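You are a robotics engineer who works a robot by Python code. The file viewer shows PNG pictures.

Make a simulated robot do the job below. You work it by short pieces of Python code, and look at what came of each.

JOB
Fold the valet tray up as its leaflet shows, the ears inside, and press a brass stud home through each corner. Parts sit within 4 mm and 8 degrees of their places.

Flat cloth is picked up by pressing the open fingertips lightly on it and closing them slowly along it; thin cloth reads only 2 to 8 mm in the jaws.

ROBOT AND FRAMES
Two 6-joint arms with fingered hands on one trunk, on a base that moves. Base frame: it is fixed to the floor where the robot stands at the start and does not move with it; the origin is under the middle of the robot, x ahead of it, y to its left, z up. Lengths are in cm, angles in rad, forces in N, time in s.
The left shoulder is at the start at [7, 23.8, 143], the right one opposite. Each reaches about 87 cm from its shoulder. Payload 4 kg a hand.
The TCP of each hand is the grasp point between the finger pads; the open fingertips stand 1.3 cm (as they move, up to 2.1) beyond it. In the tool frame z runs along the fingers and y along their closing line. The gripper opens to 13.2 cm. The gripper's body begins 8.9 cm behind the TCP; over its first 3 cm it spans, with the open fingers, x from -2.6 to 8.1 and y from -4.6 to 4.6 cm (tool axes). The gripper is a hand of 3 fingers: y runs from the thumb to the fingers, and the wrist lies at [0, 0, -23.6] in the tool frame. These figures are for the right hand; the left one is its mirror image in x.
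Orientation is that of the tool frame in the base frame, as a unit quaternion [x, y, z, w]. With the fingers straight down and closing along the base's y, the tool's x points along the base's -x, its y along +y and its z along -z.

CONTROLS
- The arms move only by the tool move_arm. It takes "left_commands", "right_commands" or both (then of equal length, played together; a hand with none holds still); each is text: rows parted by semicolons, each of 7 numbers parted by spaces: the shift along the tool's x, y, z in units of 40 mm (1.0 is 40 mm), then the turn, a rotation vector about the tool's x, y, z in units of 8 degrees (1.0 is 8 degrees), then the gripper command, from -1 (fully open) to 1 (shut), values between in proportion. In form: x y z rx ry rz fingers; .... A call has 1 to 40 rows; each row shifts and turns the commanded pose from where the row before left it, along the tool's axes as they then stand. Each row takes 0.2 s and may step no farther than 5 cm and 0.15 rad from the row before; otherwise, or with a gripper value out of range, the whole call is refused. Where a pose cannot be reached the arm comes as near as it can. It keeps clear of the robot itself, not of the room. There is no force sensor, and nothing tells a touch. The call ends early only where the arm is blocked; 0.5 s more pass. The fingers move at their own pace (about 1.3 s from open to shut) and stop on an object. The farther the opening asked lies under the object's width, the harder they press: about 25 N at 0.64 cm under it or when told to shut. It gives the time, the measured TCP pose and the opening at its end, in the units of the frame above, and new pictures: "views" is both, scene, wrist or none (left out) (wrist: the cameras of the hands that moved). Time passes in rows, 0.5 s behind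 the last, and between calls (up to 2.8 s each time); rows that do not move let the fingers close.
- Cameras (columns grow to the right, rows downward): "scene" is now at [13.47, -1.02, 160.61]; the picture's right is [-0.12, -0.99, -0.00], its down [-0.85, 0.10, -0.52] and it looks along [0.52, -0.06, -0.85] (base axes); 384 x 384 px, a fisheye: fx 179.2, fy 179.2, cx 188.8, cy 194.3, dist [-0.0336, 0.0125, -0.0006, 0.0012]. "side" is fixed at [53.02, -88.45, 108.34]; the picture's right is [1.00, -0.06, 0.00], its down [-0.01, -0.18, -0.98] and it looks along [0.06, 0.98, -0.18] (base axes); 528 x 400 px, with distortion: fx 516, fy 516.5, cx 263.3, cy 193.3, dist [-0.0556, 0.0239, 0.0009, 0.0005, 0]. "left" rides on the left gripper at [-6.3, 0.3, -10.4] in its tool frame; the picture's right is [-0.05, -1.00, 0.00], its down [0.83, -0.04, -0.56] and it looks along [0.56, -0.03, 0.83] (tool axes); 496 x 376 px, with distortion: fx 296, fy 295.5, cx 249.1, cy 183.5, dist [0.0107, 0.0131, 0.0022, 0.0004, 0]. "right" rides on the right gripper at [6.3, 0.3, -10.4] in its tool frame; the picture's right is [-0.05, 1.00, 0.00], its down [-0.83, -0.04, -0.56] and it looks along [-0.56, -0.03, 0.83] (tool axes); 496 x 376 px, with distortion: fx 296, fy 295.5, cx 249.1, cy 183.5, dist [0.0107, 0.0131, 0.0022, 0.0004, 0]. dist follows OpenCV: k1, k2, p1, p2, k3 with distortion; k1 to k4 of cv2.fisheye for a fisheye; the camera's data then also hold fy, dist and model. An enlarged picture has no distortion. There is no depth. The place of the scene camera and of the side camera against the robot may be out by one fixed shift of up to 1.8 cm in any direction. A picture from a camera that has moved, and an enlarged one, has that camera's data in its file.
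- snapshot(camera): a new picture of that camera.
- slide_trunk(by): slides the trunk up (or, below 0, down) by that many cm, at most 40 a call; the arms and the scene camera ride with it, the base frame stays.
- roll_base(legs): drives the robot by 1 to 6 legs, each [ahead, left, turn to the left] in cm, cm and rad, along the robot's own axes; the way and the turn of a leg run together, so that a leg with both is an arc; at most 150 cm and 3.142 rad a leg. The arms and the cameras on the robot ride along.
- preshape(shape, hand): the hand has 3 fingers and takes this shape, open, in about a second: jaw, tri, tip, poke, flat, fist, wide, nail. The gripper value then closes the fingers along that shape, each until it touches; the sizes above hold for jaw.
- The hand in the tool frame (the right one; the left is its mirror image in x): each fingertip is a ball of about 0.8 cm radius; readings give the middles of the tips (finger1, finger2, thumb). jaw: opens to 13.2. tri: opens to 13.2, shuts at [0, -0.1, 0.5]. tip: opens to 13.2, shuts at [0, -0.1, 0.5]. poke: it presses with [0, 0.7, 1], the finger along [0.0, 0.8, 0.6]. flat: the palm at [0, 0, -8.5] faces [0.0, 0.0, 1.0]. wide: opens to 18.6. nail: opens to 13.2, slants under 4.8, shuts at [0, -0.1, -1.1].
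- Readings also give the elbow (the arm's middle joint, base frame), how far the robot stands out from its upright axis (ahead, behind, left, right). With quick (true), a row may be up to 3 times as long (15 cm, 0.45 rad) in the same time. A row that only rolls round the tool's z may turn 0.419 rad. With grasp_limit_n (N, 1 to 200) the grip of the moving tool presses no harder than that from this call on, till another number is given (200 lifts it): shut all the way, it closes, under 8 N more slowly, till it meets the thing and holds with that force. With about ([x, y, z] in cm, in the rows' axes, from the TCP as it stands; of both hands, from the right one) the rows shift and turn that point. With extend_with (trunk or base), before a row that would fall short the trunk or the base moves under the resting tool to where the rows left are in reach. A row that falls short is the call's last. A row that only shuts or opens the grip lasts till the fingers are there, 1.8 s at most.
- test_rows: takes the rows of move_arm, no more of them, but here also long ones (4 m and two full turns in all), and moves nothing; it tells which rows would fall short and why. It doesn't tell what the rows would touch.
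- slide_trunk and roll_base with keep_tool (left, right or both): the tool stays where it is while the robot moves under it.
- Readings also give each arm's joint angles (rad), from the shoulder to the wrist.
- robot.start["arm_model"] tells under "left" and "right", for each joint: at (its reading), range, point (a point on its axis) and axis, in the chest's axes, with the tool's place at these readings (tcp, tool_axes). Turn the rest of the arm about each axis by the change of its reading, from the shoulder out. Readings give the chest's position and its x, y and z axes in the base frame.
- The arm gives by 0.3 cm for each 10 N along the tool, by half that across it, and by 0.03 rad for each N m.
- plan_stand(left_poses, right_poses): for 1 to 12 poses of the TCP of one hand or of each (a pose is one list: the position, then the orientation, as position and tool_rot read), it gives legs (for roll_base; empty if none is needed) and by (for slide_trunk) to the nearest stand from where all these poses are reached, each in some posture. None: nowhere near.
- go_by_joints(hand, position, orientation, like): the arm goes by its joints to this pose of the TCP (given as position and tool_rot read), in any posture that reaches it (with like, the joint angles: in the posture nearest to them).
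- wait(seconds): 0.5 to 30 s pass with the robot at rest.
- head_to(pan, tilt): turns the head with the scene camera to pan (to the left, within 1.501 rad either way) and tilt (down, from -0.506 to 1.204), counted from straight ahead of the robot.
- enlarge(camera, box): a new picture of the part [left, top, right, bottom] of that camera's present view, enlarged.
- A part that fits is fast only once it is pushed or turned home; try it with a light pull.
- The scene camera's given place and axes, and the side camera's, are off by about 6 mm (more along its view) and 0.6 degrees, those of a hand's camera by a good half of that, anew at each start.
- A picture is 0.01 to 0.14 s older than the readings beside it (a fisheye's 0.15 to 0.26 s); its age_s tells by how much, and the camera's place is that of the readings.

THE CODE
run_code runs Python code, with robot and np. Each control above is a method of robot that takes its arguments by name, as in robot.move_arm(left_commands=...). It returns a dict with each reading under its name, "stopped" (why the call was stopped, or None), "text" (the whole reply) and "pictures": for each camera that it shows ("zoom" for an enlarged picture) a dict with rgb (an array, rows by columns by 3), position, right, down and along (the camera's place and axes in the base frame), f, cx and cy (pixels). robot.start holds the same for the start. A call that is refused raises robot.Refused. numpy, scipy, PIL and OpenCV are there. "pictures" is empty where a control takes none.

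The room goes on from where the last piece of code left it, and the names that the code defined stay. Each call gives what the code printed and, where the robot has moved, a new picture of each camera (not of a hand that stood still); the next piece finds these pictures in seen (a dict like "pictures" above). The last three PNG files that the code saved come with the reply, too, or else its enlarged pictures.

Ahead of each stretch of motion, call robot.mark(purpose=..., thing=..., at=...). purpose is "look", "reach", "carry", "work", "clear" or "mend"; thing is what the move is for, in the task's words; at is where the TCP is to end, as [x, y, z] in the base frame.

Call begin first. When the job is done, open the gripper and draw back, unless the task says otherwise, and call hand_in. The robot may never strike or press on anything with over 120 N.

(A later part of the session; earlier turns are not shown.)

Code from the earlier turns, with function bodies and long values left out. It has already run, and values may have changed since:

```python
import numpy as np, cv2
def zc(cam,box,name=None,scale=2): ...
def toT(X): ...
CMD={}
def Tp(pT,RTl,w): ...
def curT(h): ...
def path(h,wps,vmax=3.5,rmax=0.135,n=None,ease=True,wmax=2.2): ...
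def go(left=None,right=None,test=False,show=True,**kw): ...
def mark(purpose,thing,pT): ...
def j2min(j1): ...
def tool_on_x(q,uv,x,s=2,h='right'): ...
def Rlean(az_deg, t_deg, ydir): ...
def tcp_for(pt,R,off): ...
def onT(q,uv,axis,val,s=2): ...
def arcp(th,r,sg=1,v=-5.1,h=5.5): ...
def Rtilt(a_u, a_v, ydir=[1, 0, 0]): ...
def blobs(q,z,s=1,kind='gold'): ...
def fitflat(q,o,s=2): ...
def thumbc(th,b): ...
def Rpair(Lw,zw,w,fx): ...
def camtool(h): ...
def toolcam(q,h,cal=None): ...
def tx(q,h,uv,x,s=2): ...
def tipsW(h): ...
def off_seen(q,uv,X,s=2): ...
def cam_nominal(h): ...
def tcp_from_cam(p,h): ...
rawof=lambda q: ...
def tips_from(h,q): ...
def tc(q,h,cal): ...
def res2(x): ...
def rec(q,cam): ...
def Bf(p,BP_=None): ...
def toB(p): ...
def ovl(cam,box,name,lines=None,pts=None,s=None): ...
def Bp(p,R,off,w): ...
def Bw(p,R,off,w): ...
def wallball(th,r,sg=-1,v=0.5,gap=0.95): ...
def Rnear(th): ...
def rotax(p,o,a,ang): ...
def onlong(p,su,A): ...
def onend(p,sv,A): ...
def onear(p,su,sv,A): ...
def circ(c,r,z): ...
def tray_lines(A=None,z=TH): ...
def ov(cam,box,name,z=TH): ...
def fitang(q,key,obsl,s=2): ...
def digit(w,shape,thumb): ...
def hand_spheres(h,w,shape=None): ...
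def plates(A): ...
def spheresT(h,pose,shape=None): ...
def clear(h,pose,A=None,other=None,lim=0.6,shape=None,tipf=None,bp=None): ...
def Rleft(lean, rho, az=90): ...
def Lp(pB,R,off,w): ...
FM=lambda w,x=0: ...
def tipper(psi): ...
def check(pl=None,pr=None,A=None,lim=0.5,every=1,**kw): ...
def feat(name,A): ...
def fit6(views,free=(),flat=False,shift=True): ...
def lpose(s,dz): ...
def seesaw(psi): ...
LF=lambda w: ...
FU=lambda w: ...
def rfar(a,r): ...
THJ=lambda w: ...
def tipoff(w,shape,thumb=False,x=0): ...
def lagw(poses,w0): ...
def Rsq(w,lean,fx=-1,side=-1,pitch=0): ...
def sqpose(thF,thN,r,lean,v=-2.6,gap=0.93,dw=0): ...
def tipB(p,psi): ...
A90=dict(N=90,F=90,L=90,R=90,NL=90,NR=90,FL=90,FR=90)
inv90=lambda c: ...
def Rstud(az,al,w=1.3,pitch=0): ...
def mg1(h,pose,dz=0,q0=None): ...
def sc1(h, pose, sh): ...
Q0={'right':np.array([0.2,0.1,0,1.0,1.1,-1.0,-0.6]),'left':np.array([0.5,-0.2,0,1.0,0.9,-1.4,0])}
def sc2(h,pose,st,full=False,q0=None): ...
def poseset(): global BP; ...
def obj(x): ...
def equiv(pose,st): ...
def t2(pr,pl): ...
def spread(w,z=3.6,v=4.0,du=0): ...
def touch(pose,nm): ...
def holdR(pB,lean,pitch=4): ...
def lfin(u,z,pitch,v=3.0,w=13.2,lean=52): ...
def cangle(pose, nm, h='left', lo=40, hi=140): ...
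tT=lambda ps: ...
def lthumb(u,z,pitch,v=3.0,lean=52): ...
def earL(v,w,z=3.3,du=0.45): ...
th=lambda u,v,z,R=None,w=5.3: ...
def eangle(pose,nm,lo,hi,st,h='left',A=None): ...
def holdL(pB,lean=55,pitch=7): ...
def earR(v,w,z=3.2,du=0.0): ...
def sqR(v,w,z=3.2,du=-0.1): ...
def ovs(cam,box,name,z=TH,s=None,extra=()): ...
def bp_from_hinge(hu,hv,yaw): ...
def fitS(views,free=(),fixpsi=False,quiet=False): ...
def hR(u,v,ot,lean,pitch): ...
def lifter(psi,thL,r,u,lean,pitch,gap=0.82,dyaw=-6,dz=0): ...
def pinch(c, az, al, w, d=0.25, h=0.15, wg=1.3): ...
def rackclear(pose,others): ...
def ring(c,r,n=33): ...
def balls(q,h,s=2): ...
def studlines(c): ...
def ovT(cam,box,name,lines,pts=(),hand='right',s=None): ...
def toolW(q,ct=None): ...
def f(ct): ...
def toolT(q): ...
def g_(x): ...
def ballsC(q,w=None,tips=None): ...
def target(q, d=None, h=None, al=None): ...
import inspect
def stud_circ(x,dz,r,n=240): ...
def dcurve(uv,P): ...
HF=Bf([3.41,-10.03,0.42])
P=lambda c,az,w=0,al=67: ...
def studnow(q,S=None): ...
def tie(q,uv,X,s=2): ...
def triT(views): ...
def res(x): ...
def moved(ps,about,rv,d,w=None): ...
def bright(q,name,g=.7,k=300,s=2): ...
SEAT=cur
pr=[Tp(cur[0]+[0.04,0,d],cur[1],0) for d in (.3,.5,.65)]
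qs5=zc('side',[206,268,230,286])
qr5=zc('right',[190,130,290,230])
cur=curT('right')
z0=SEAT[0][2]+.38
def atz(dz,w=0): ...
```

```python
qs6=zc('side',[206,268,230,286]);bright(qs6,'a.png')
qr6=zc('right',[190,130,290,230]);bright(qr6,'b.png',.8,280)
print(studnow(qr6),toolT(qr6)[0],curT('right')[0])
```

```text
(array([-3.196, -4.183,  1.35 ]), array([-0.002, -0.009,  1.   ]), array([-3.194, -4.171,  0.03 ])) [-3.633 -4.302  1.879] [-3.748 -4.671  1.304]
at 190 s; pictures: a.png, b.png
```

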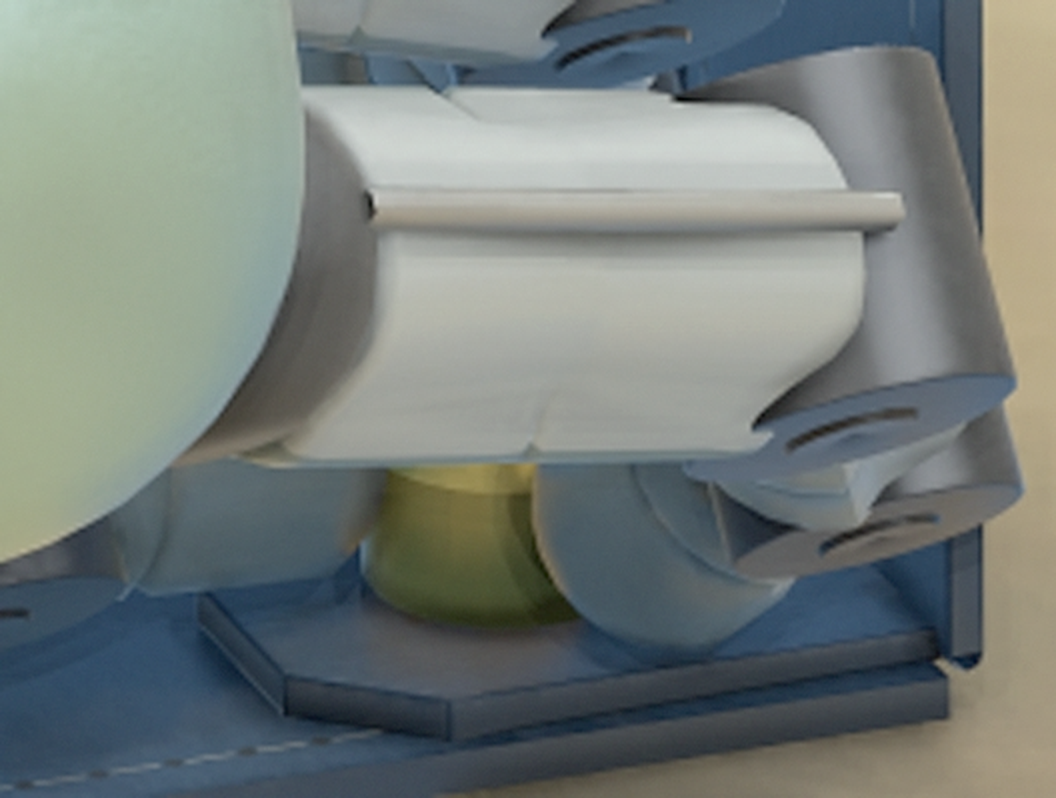

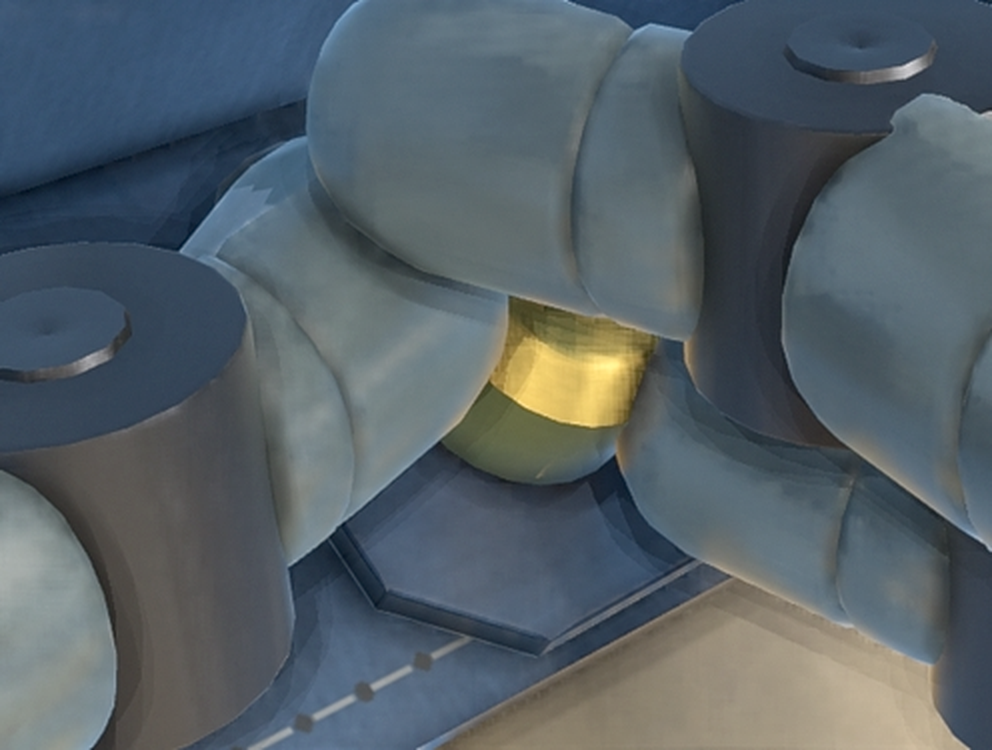

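```python
mark('work','brass stud: try it with a light pull',[cur[0][0],cur[0][1],z0+.3])
r=go(right=[atz(-.4),atz(-.1),atz(.15),atz(.3)],grasp_limit_n=7)
```

```text
right T [-3.715 -4.649  2.43 ] err [0.033 0.022 0.126] rot err deg [0.137 0.189 0.199] w 0.46 tips [[1.14, 0.42, 0.48], [-1.2, 1.13, 0.55], [0.03, -1.23, 0.43]] q [-0.288, -0.052, 0.0, 1.716, 1.087, -0.763, -0.216]
t 191.1 chest [2.25, -17.66, 128.76] base [2.5, -17.82, 0.388]
at 191 s; pictures: scene, right, side
```

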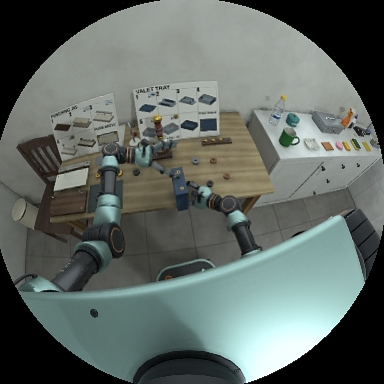

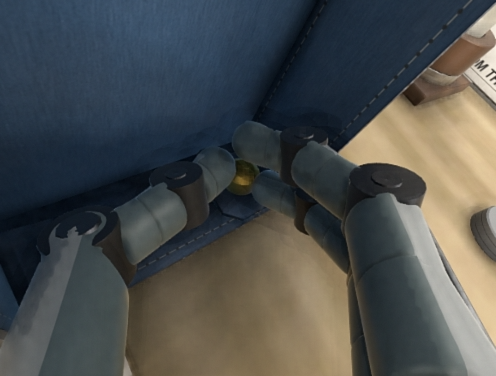

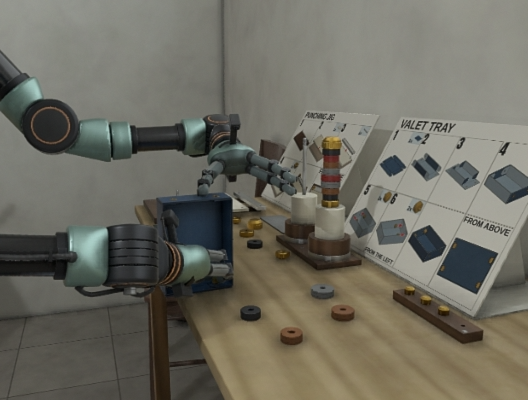

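```python
qs7=zc('side',[206,268,230,286]);bright(qs7,'a.png')
qr7=zc('right',[190,130,290,230]);bright(qr7,'b.png',.8,280)
print(studnow(qr7),toolT(qr7)[0],curT('right')[0])
```

```text
(array([-3.263, -4.409,  1.771]), array([ 0.01 , -0.006,  1.   ]), array([-3.276, -4.401,  0.451])) [-3.693 -4.527  2.305] [-3.748 -4.671  2.304]
at 191 s; pictures: a.png, b.png
```

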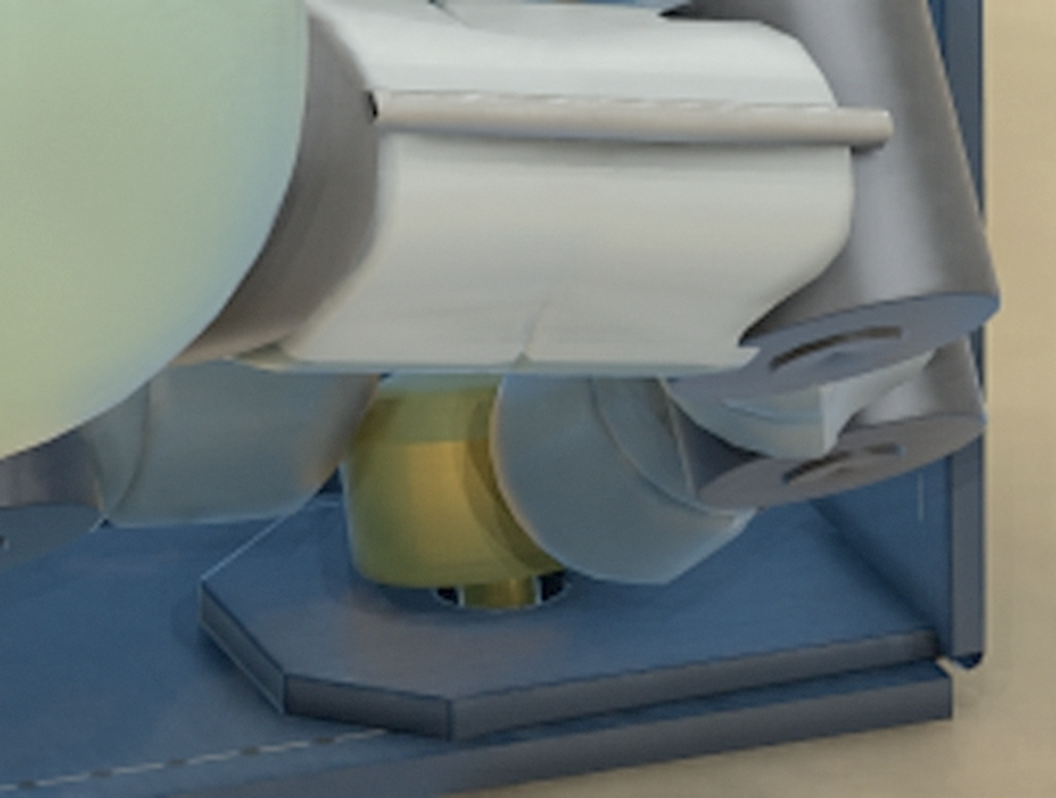

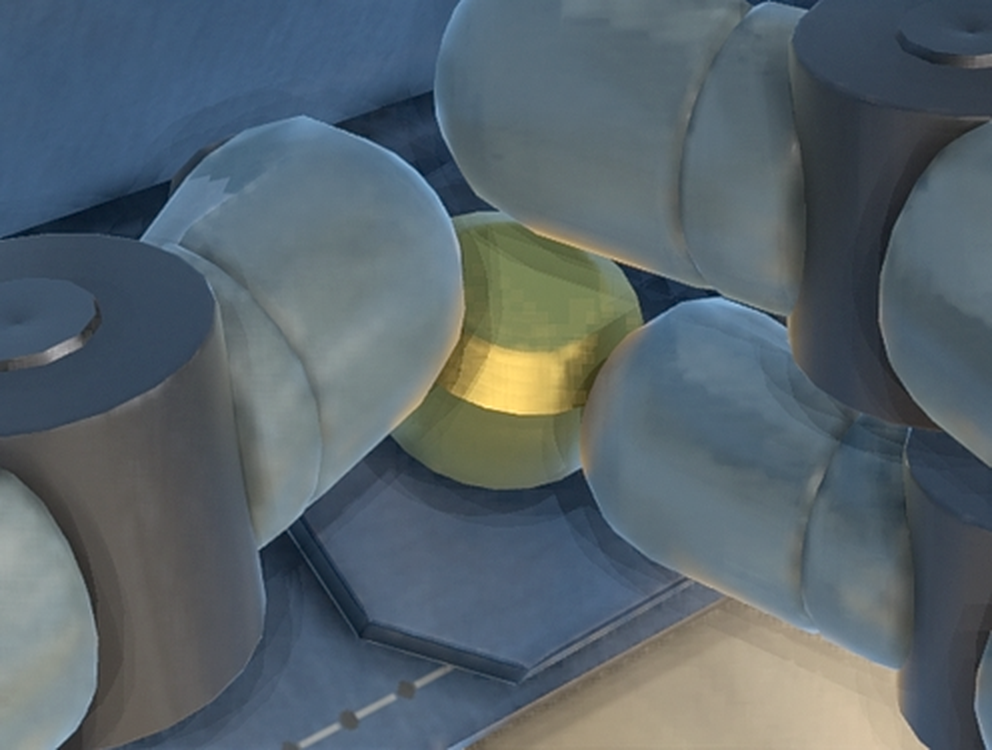

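```python
q=zc('side',[345,180,450,270],'a.png',2)
q=zc('side',[400,200,528,320],'b.png',2)
q=zc('scene',[130,78,225,150],'c.png',3)
```

```text
at 191 s; pictures: a.png, b.png, c.png
```

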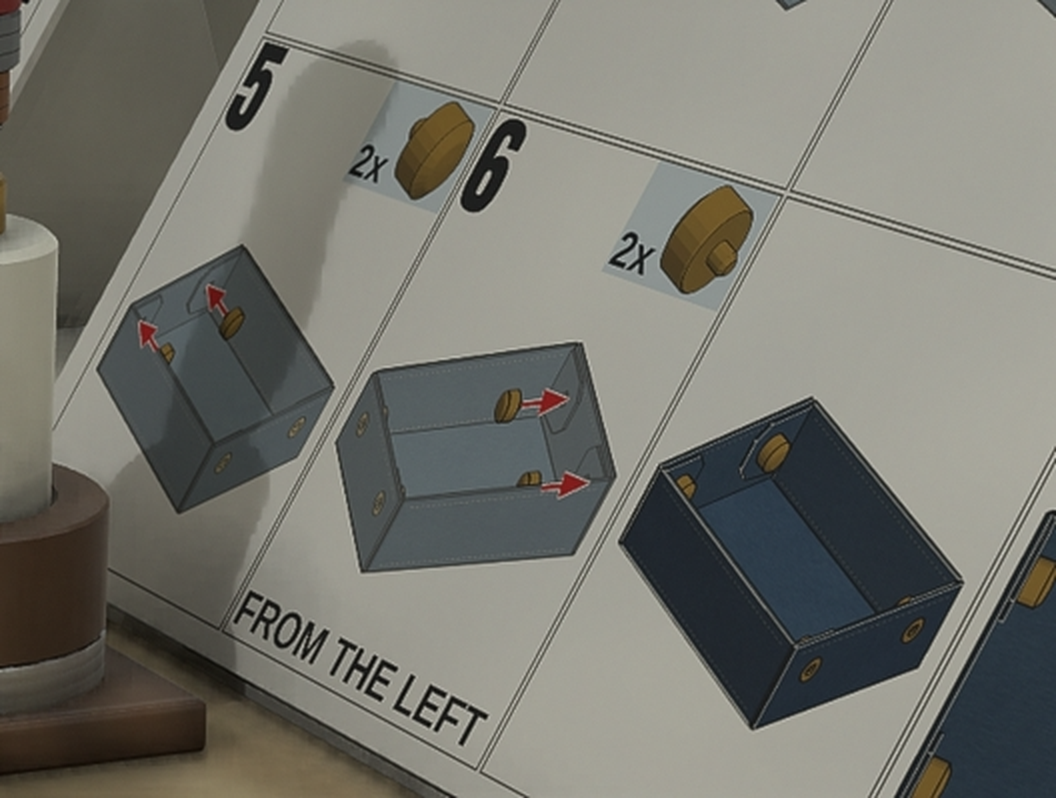

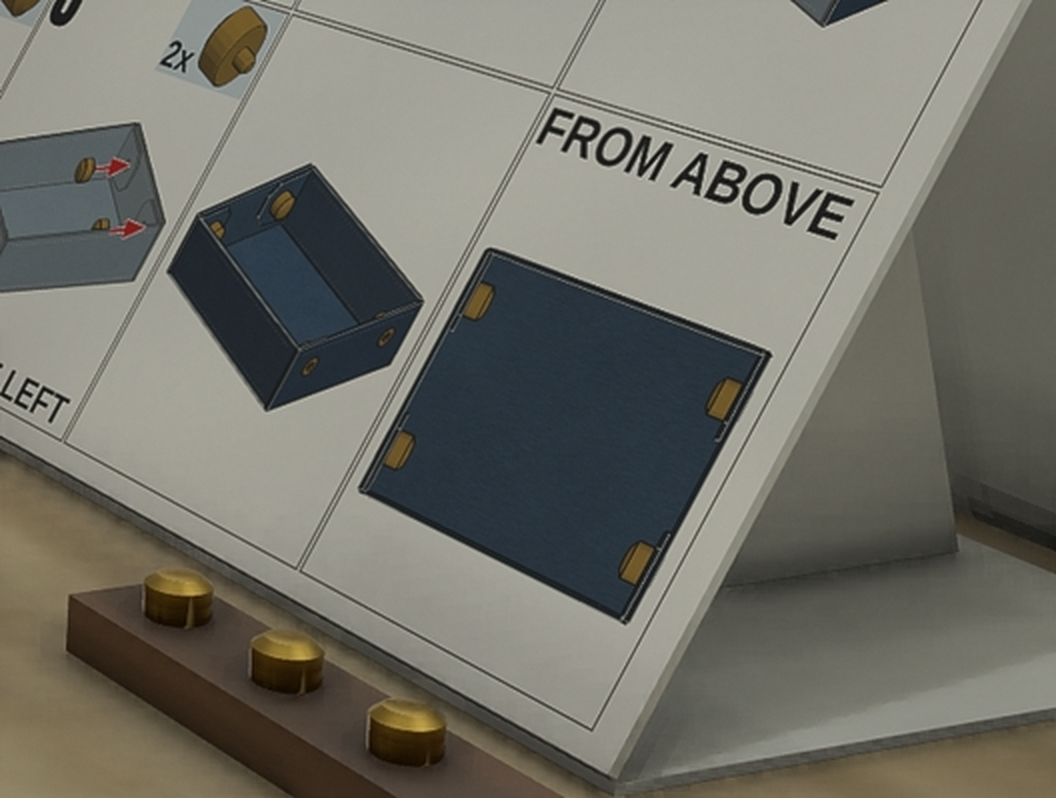

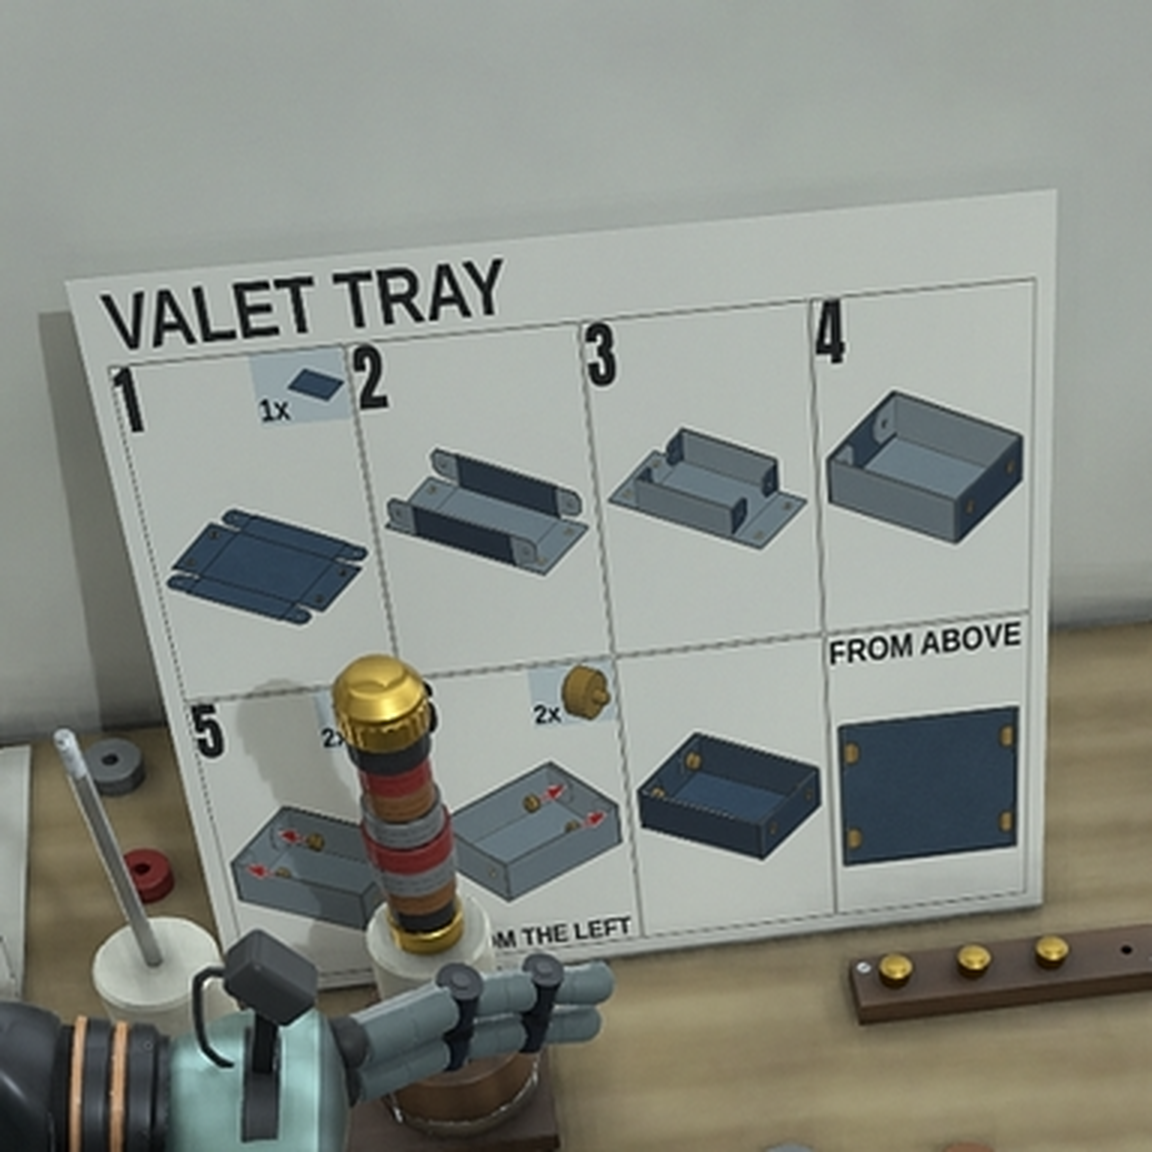

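```python
cur=curT('right');Rc=cur[1];pS=np.array([-3.71,-4.66,1.99])
for t in ([1.19,.4,.38],[-1.2,1.27,.55],[0,-1.15,.4]):
    b=pS+Rc@np.array(t);print(b,b-HF,np.hypot(*(b-HF)[:2]))
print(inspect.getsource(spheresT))
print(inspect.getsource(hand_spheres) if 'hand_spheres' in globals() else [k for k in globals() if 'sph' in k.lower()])
```

```text
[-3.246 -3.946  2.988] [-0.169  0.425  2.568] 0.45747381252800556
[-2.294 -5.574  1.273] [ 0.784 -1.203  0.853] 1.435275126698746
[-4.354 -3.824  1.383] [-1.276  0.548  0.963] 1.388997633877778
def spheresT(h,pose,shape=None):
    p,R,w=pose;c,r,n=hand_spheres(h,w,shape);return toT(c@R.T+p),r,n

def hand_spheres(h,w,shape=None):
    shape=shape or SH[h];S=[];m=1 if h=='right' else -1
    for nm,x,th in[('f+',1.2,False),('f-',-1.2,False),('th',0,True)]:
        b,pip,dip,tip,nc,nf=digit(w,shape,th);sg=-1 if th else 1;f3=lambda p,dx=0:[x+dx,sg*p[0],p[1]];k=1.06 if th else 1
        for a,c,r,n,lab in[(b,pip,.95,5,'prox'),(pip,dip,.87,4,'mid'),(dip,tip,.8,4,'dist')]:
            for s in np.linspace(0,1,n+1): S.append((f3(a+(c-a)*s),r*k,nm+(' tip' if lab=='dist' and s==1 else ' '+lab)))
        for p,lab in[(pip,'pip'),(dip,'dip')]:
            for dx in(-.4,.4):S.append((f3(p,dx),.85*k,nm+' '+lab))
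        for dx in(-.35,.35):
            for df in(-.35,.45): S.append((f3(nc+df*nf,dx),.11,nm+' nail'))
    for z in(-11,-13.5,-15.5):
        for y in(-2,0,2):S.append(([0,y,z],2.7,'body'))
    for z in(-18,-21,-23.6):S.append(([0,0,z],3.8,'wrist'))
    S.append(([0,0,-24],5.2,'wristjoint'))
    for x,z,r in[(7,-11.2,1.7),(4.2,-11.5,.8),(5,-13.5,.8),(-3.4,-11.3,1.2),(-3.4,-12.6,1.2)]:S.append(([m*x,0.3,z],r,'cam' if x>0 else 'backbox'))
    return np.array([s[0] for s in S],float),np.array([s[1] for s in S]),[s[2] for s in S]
at 191 s; pictures: none, as the robot has not moved
```

```python
def presser(H,az,z,al=67,pitch=-8,w=.2,tip=None,side=0.):
    R,_=Rstud(az,al,1.3,pitch);t=np.array([-1.2,.8+w/2,.5]) if tip is None else np.array(tip)
    Lh=np.array([-np.sin(np.radians(az)),np.cos(np.radians(az)),0])
    return (np.array([H[0],H[1],z])+side*Lh-R@t,R,w)
cur=curT('right')
dn=[atz(.1),atz(-.08)]
op=[atz(-.08,1.35)]
up=[atz(.4,1.35),atz(1.0,1.35)]
hv=presser(HF,-130,2.75,side=-.05)
CM=dict(CMD);CMD['right']=list(up[-1]);mv=path('right',[hv],n=3);CMD['right']=CM['right']
mv=lagw(mv,1.35);mv[-1]=Tp(*hv)
check(None,dn+op+up+mv,A90,tipf=inv90,lim=.5)
pp=presser(HF,-130,2.2,side=-.05);print(clear('right',Tp(*pp),A90,CMD['left'],.8,tipf=inv90),mg1('right',Tp(*pp),0,Q0['right']))
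for ps in up+mv:
    p,R,w=tT(ps);print([np.round(p+R@np.array(t)-HF,2).tolist() for t in ([-1.2,.8+w/2,.5],[0,-.9-w/2,.4])])
```

```text
0 right {'table': (0.41, 'f- nail'), 'earFR': (-0.0, 'f- nail'), 'endR': (0.2, 'f- nail'), 'earNR': (0.34, 'th pip')}
1 right {'table': (0.23, 'f- nail'), 'earFR': (-0.16, 'f- tip'), 'endR': (0.02, 'f- nail'), 'earNR': (0.16, 'th pip')}
2 right {'table': (0.23, 'th nail'), 'wallF': (0.11, 'f- nail'), 'earFR': (-0.12, 'th tip'), 'wallN': (0.24, 'th prox'), 'endR': (0.02, 'th nail'), 'earNR': (0.04, 'th pip')}
3 right {'wallF': (0.11, 'f- nail'), 'earFR': (0.34, 'th nail'), 'wallN': (0.24, 'th prox'), 'endR': (0.5, 'th nail')}
4 right {'wallF': (0.11, 'f- nail'), 'wallN': (0.24, 'th prox')}
5 right {'base': (0.18, 'th nail'), 'wallF': (0.25, 'f- nail'), 'wallN': (0.14, 'th prox')}
6 right {'base': (-0.06, 'th nail'), 'wallF': (0.5, 'f+ nail'), 'wallN': (0.14, 'th prox')}
7 right {'base': (-0.11, 'th nail'), 'wallN': (0.14, 'th prox')}
R {'err': np.float64(0.0), 'j2': np.float64(0.095), 'lim': [0.86, 0.35, 0.78, 1.75, 1.14, 2.76], 'step': np.float64(0.06), 'qend': [-0.25, -0.03, 1.72, 1.11, -0.87, -0.02]}
{'base': [(-0.11, 'th nail'), (0.02, 'th tip'), (0.24, 'th dist')], 'wallN': [(0.14, 'th prox')]} e0.0 j2 +0.12 lim 0.37 q[-0.25, -0.03, 1.7, 1.12, -0.86, -0.04]
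[[0.89, -1.35, 1.37], [-1.63, 0.75, 1.21]]
[[0.89, -1.35, 1.97], [-1.63, 0.75, 1.81]]
[[0.75, -0.99, 2.13], [-1.79, 1.08, 2.18]]
[[0.44, -0.53, 2.24], [-1.8, 1.32, 2.6]]
[[-0.04, 0.03, 2.33], [-1.63, 1.45, 3.04]]
at 191 s; pictures: none, as the robot has not moved
```

```python
for az in (-130,-124,-118):
  for pitch in (3,-4,-10):
    for side in (0.1,):
        pp=presser(HF,az,2.2,pitch=pitch,w=0,side=side);c=clear('right',Tp(*pp),A90,CMD['left'],1.0,tipf=inv90)
        print(az,pitch,side,{k:v[0] for k,v in c.items()},np.round(pp[1][2],2))
```

```text
-130 3 0.1 {'base': (-0.04, 'th nail'), 'wallF': (0.87, 'f- nail'), 'endL': (0.45, 'cam'), 'earFR': (0.97, 'f- nail'), 'wallN': (-0.19, 'cam'), 'earNL': (0.46, 'cam')} [ 0.83  0.39 -0.39]
-130 -4 0.1 {'base': (-0.01, 'th nail'), 'wallF': (0.85, 'f+ mid'), 'endL': (0.95, 'cam'), 'earFR': (0.97, 'f- nail'), 'wallN': (0.22, 'th prox')} [ 0.88  0.28 -0.39]
-130 -10 0.1 {'base': (0.03, 'th nail'), 'wallF': (0.61, 'f+ dip'), 'earFR': (0.98, 'f- nail'), 'wallN': (0.51, 'th prox')} [ 0.91  0.18 -0.38]
-124 3 0.1 {'base': (0.08, 'th nail'), 'wallF': (0.8, 'f- mid'), 'earFR': (0.97, 'f- nail'), 'wallN': (0.49, 'th prox')} [ 0.83  0.39 -0.39]
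-124 -4 0.1 {'base': (0.1, 'th nail'), 'wallF': (0.7, 'f- mid'), 'earFR': (0.97, 'f- nail'), 'wallN': (0.71, 'th prox')} [ 0.88  0.28 -0.39]
-124 -10 0.1 {'base': (0.14, 'th nail'), 'wallF': (0.48, 'f+ mid'), 'earFR': (0.98, 'f- nail'), 'wallN': (0.96, 'th prox')} [ 0.91  0.18 -0.38]
-118 3 0.1 {'base': (0.14, 'f+ nail'), 'wallF': (0.59, 'f- dip'), 'earFR': (0.97, 'f- nail'), 'wallN': (0.95, 'th prox')} [ 0.83  0.39 -0.39]
-118 -4 0.1 {'base': (0.22, 'th nail'), 'wallF': (0.49, 'f- mid'), 'earFR': (0.97, 'f- nail')} [ 0.88  0.28 -0.39]
-118 -10 0.1 {'base': (0.26, 'th nail'), 'wallF': (0.29, 'f+ mid'), 'earFR': (0.98, 'f- nail')} [ 0.91  0.18 -0.38]
at 191 s; pictures: none, as the robot has not moved
```

```python
hv=presser(HF,-124,2.75,pitch=-4,w=0,side=.15)
CM=dict(CMD);CMD['right']=list(up[-1]);mv=path('right',[hv],n=4);CMD['right']=CM['right']
mv=[(p[0],p[1],w) for p,w in zip(mv,(1.35,.6,0,0))]
check(None,up+mv,A90,tipf=inv90,lim=.3)
mark('work','brass stud: set it back in the hole',tT(dn[-1])[0])
r=go(right=dn,show=False)
mark('reach','brass stud head, to press it home',hv[0])
r=go(right=op+up,show=False)
r=go(right=mv,grasp_limit_n=200)
```

```text
0 right {'wallF': (0.11, 'f- nail'), 'wallN': (0.24, 'th prox')}
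1 right {'wallF': (0.11, 'f- nail'), 'wallN': (0.24, 'th prox')}
2 right {'wallF': (0.13, 'f- nail'), 'wallN': (0.26, 'th prox')}
4 right {'base': (0.25, 'th nail')}
5 right {'base': (0.13, 'th nail')}
R {'err': np.float64(0.0), 'j2': np.float64(0.095), 'lim': [0.86, 0.35, 0.78, 1.71, 1.07, 2.78], 'step': np.float64(0.07), 'qend': [-0.21, 0.01, 1.69, 1.15, -0.94, -0.12]}
right T [-3.894 -4.08   3.76 ] err [ 0.073 -0.133 -0.012] rot err deg [ 0.141  0.053 -0.248] w 0.0 tips [[1.21, 0.56, 0.45], [-1.17, 0.49, 0.48], [0.0, -0.56, 0.43]] q [-0.215, 0.014, 0.0, 1.696, 1.159, -0.937, -0.119]
t 195.0 chest [2.28, -17.66, 128.71] base [2.49, -17.82, 0.388]
at 195 s; pictures: scene, right, side
```

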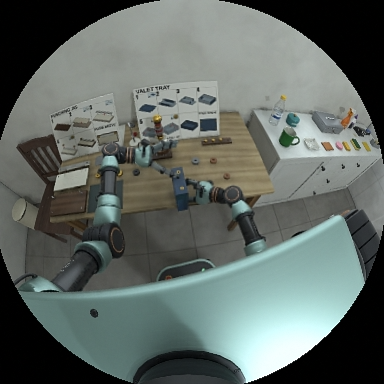

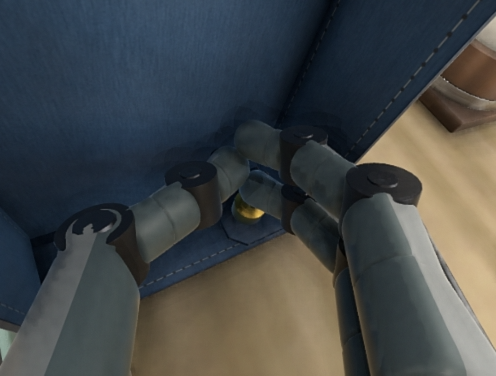

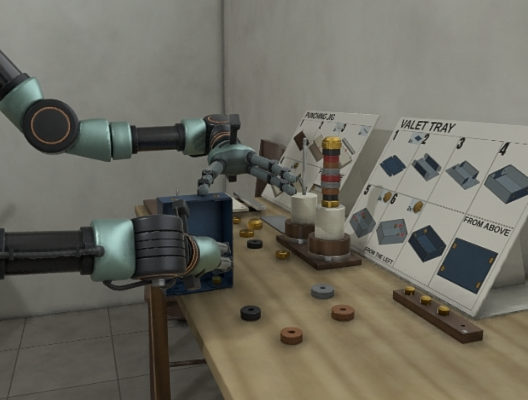

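```python
qs8=zc('side',[200,262,236,289]);bright(qs8,'a.png')
qr8=zc('right',[190,130,290,230]);bright(qr8,'b.png',.8,280)
print(toT(tipsW('right'))-HF,toolT(qr8)[0],curT('right')[0])
```

```text
[[-0.178  0.984  4.385]
 [-0.087 -0.093  2.263]
 [-1.089  0.857  3.017]] [-3.804 -3.906  3.848] [-3.966 -3.946  3.772]
at 195 s; pictures: a.png, b.png
```

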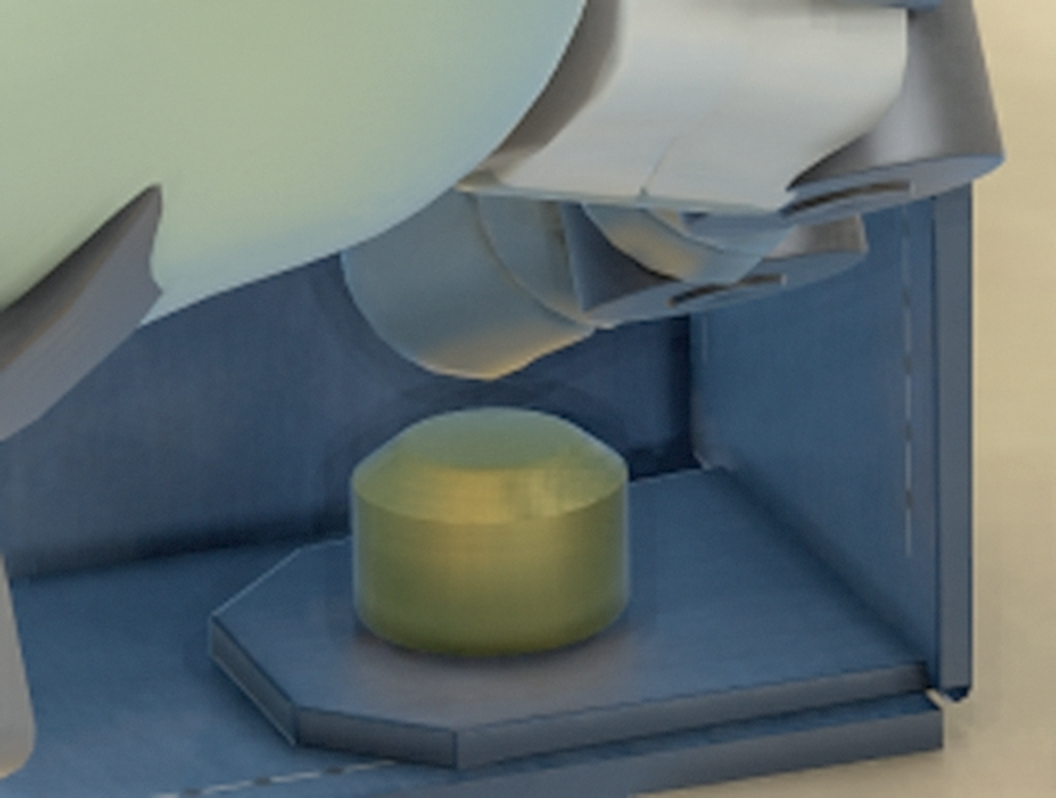

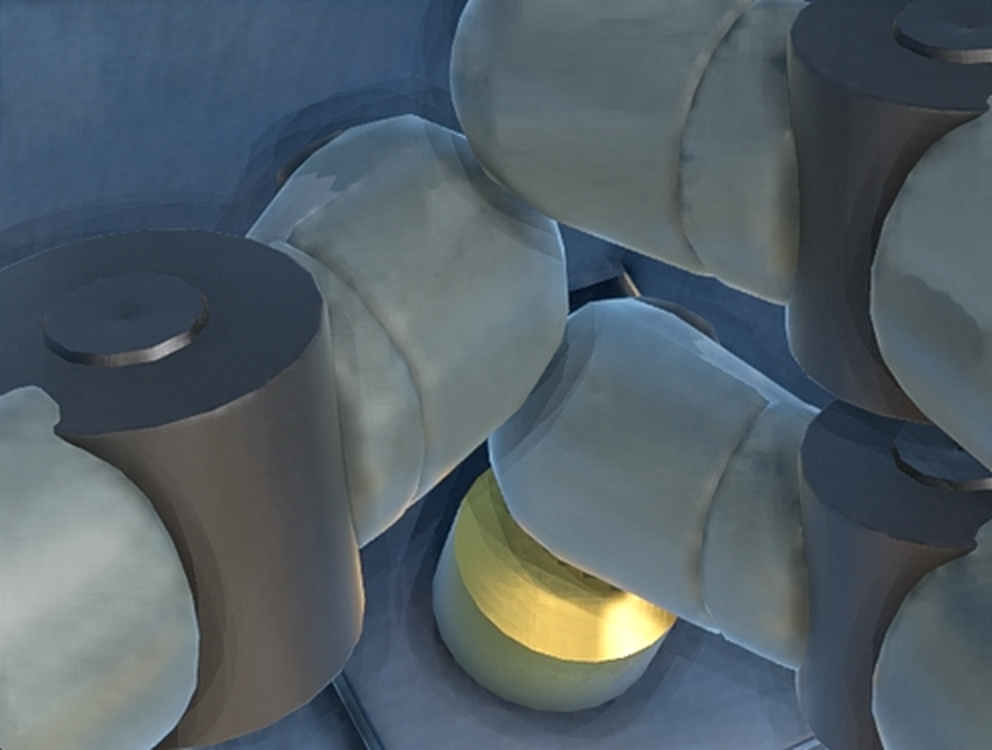

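```python
cur=curT('right');HV=cur
pr=[Tp(cur[0]+[0.03,0,-d],cur[1],0) for d in (.3,.55,.75,.95,1.1)]
mark('work','brass stud: press it home',cur[0]-[0,0,1.1])
r=go(right=pr)
```

```text
right T [-3.867 -3.994  3.25 ] err [ 0.069 -0.048  0.578] rot err deg [ 0.738 -0.303 -0.127] w 0.0 tips [[1.26, 0.1, 0.33], [-1.2, 0.16, 0.31], [0.06, -0.15, 0.18]] q [-0.208, 0.012, 0.0, 1.667, 1.182, -0.925, -0.154]
t 196.1 chest [2.18, -17.61, 128.73] base [2.49, -17.82, 0.388]
at 196 s; pictures: scene, right, side
```

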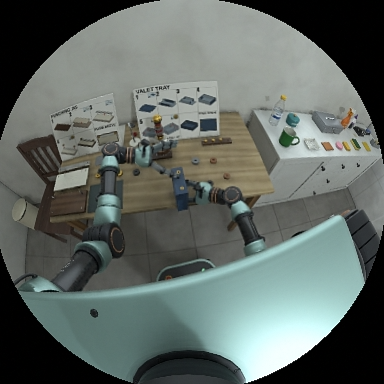

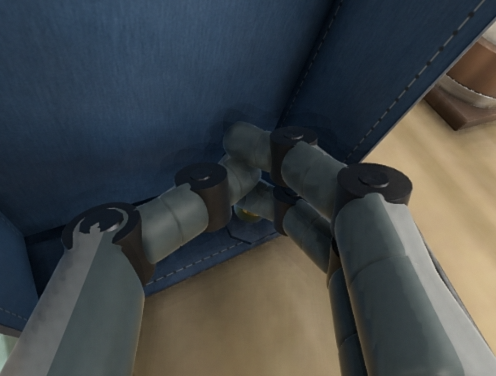

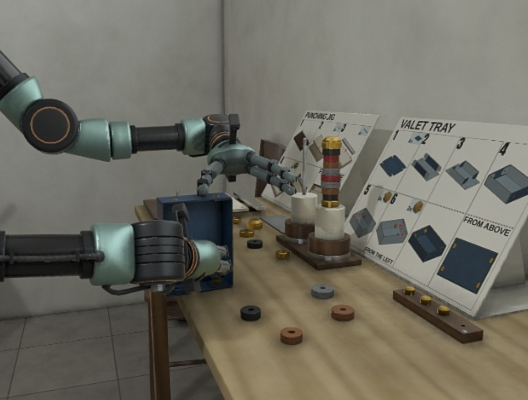

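```python
qs9=zc('side',[200,262,236,289]);bright(qs9,'a.png')
qr9=zc('right',[190,130,290,230]);bright(qr9,'b.png',.8,280)
print(toT(tipsW('right'))-HF,toolT(qr9)[0],curT('right')[0])
```

```text
[[-0.62   1.181  3.846]
 [-0.42  -0.004  1.699]
 [-0.834  0.608  2.773]] [-3.821 -3.702  3.156] [-3.936 -3.946  2.672]
at 198 s; pictures: a.png, b.png
```

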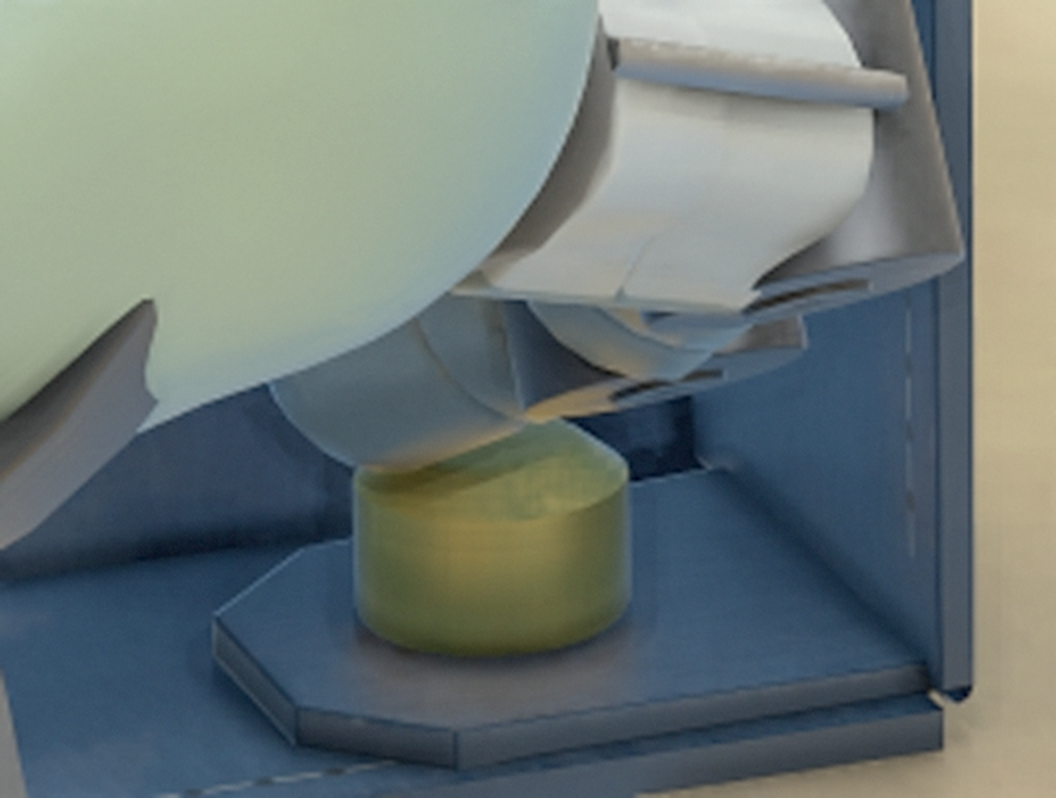

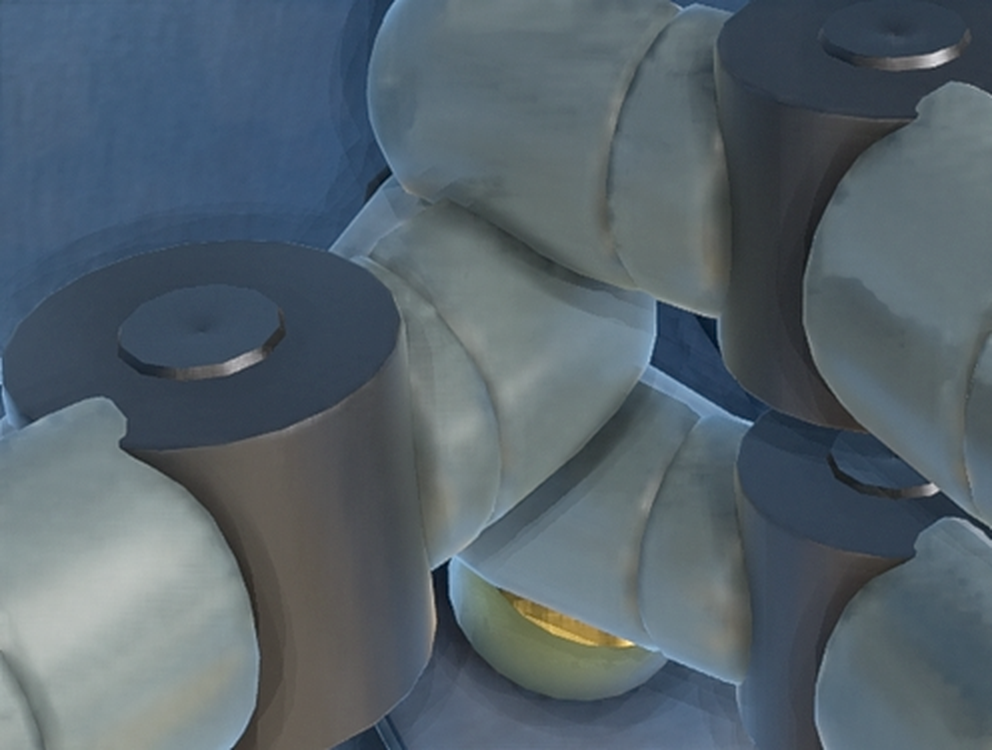

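```python
cur=curT('right')
seat=lambda dz,w:(np.array([-3.73,-4.63,z0+dz]),SEAT[1],w)
pr=[Tp(cur[0]+[0,0,.5],cur[1],0),Tp(cur[0]+[0,0,1.05],cur[1],0)]
CM=dict(CMD);CMD['right']=list(pr[-1]);mv=path('right',[seat(1.15,1.3)],n=3);CMD['right']=CM['right']
mv=[(p[0],p[1],w) for p,w in zip(mv,(.4,1.0,1.3))]
dn=[Tp(*seat(d,1.3)) for d in (.8,.35,.08)]
check(None,pr+mv+dn,A90,tipf=inv90,lim=.2)
mark('reach','brass stud, to try it',seat(.08,0)[0])
r=go(right=pr+mv+dn)
```

```text
0 right {'base': (0.13, 'th nail')}
1 right {'base': (0.13, 'th nail')}
4 right {'wallF': (0.13, 'f- nail')}
5 right {'wallF': (0.13, 'f- nail')}
6 right {'wallF': (0.13, 'f- nail')}
7 right {'wallF': (0.13, 'f- nail'), 'earFR': (0.03, 'th nail'), 'endR': (0.18, 'th nail')}
R {'err': np.float64(0.0), 'j2': np.float64(0.095), 'lim': [0.86, 0.35, 0.78, 1.7, 1.07, 2.77], 'step': np.float64(0.06), 'qend': [-0.28, -0.05, 1.69, 1.09, -0.75, -0.23]}
right T [-3.625 -4.729  2.09 ] err [ 0.105 -0.099  0.006] rot err deg [ 0.291 -0.041  0.156] w 1.33 tips [[1.25, 1.4, 0.5], [-1.24, 1.54, 0.49], [0.04, -1.61, 0.42]] q [-0.286, -0.052, 0.0, 1.705, 1.096, -0.757, -0.23]
t 200.1 chest [2.25, -17.64, 128.74] base [2.49, -17.82, 0.388]
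at 200 s; pictures: scene, right, side
```

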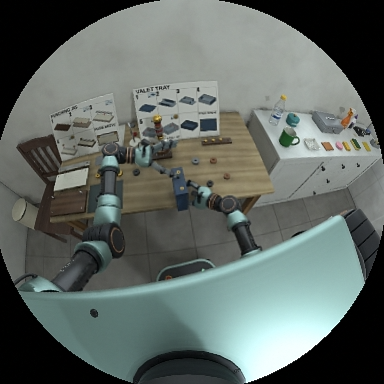

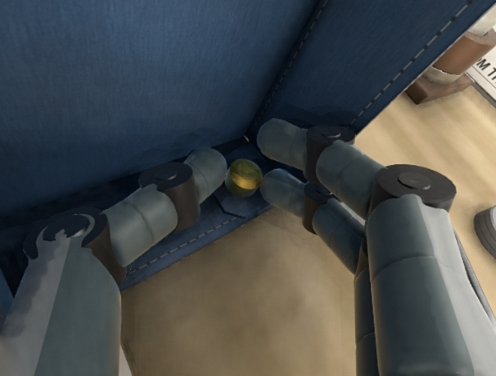

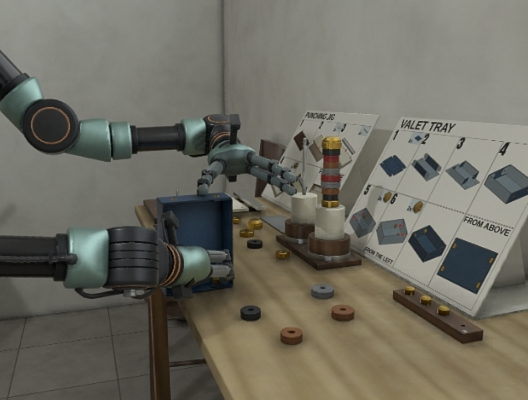

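```python
qs9=zc('side',[206,268,230,286]);bright(qs9,'a.png')
qr9=zc('right',[190,130,290,230]);bright(qr9,'b.png',.8,280)
print(toT(tipsW('right'))-HF,toolT(qr9)[0],curT('right')[0])
```

```text
[[ 0.762 -0.026  3.065]
 [ 1.047 -1.46   1.045]
 [-1.542  0.741  0.913]] [-3.594 -4.602  2.145] [-3.73  -4.63   2.084]
at 200 s; pictures: a.png, b.png
```

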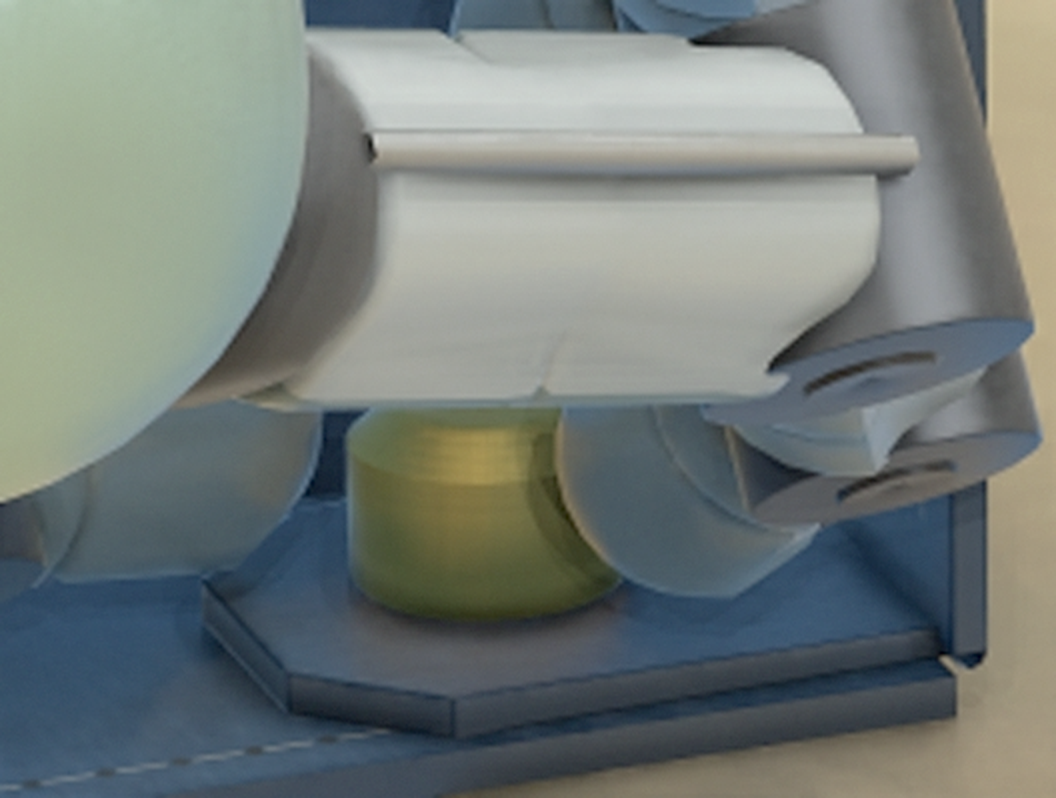

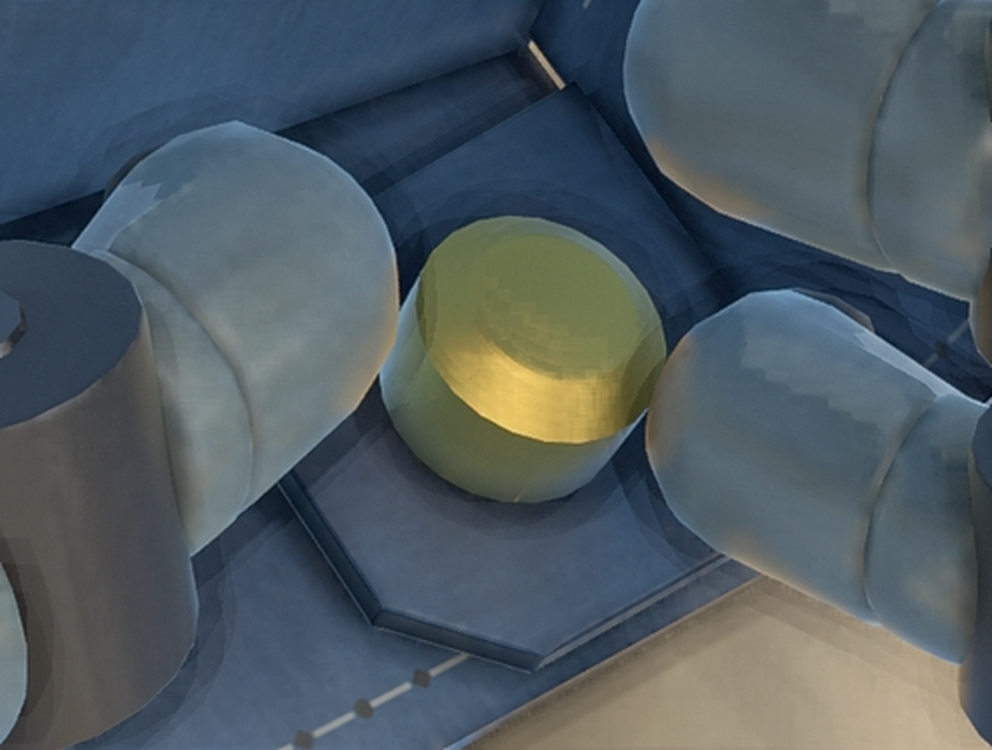

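```python
mark('work','brass stud: try it with a light pull',seat(.3,0)[0])
r=go(right=[Tp(*seat(.03,0))],show=False,grasp_limit_n=5)
qa=zc('side',[206,268,230,286]);bright(qa,'c.png')
r=go(right=[Tp(*seat(d,0)) for d in (.15,.3)])
```

```text
right T [-3.598 -4.644  2.46 ] err [ 0.132 -0.014  0.156] rot err deg [0.288 0.022 0.089] w 0.53 tips [[1.19, 0.56, 0.38], [-1.17, 1.2, 0.53], [-0.04, -1.15, 0.44]] q [-0.286, -0.052, 0.0, 1.712, 1.091, -0.761, -0.22]
t 201.9 chest [2.21, -17.63, 128.74] base [2.49, -17.82, 0.388]
at 202 s; pictures: scene, right, side, c.png
```

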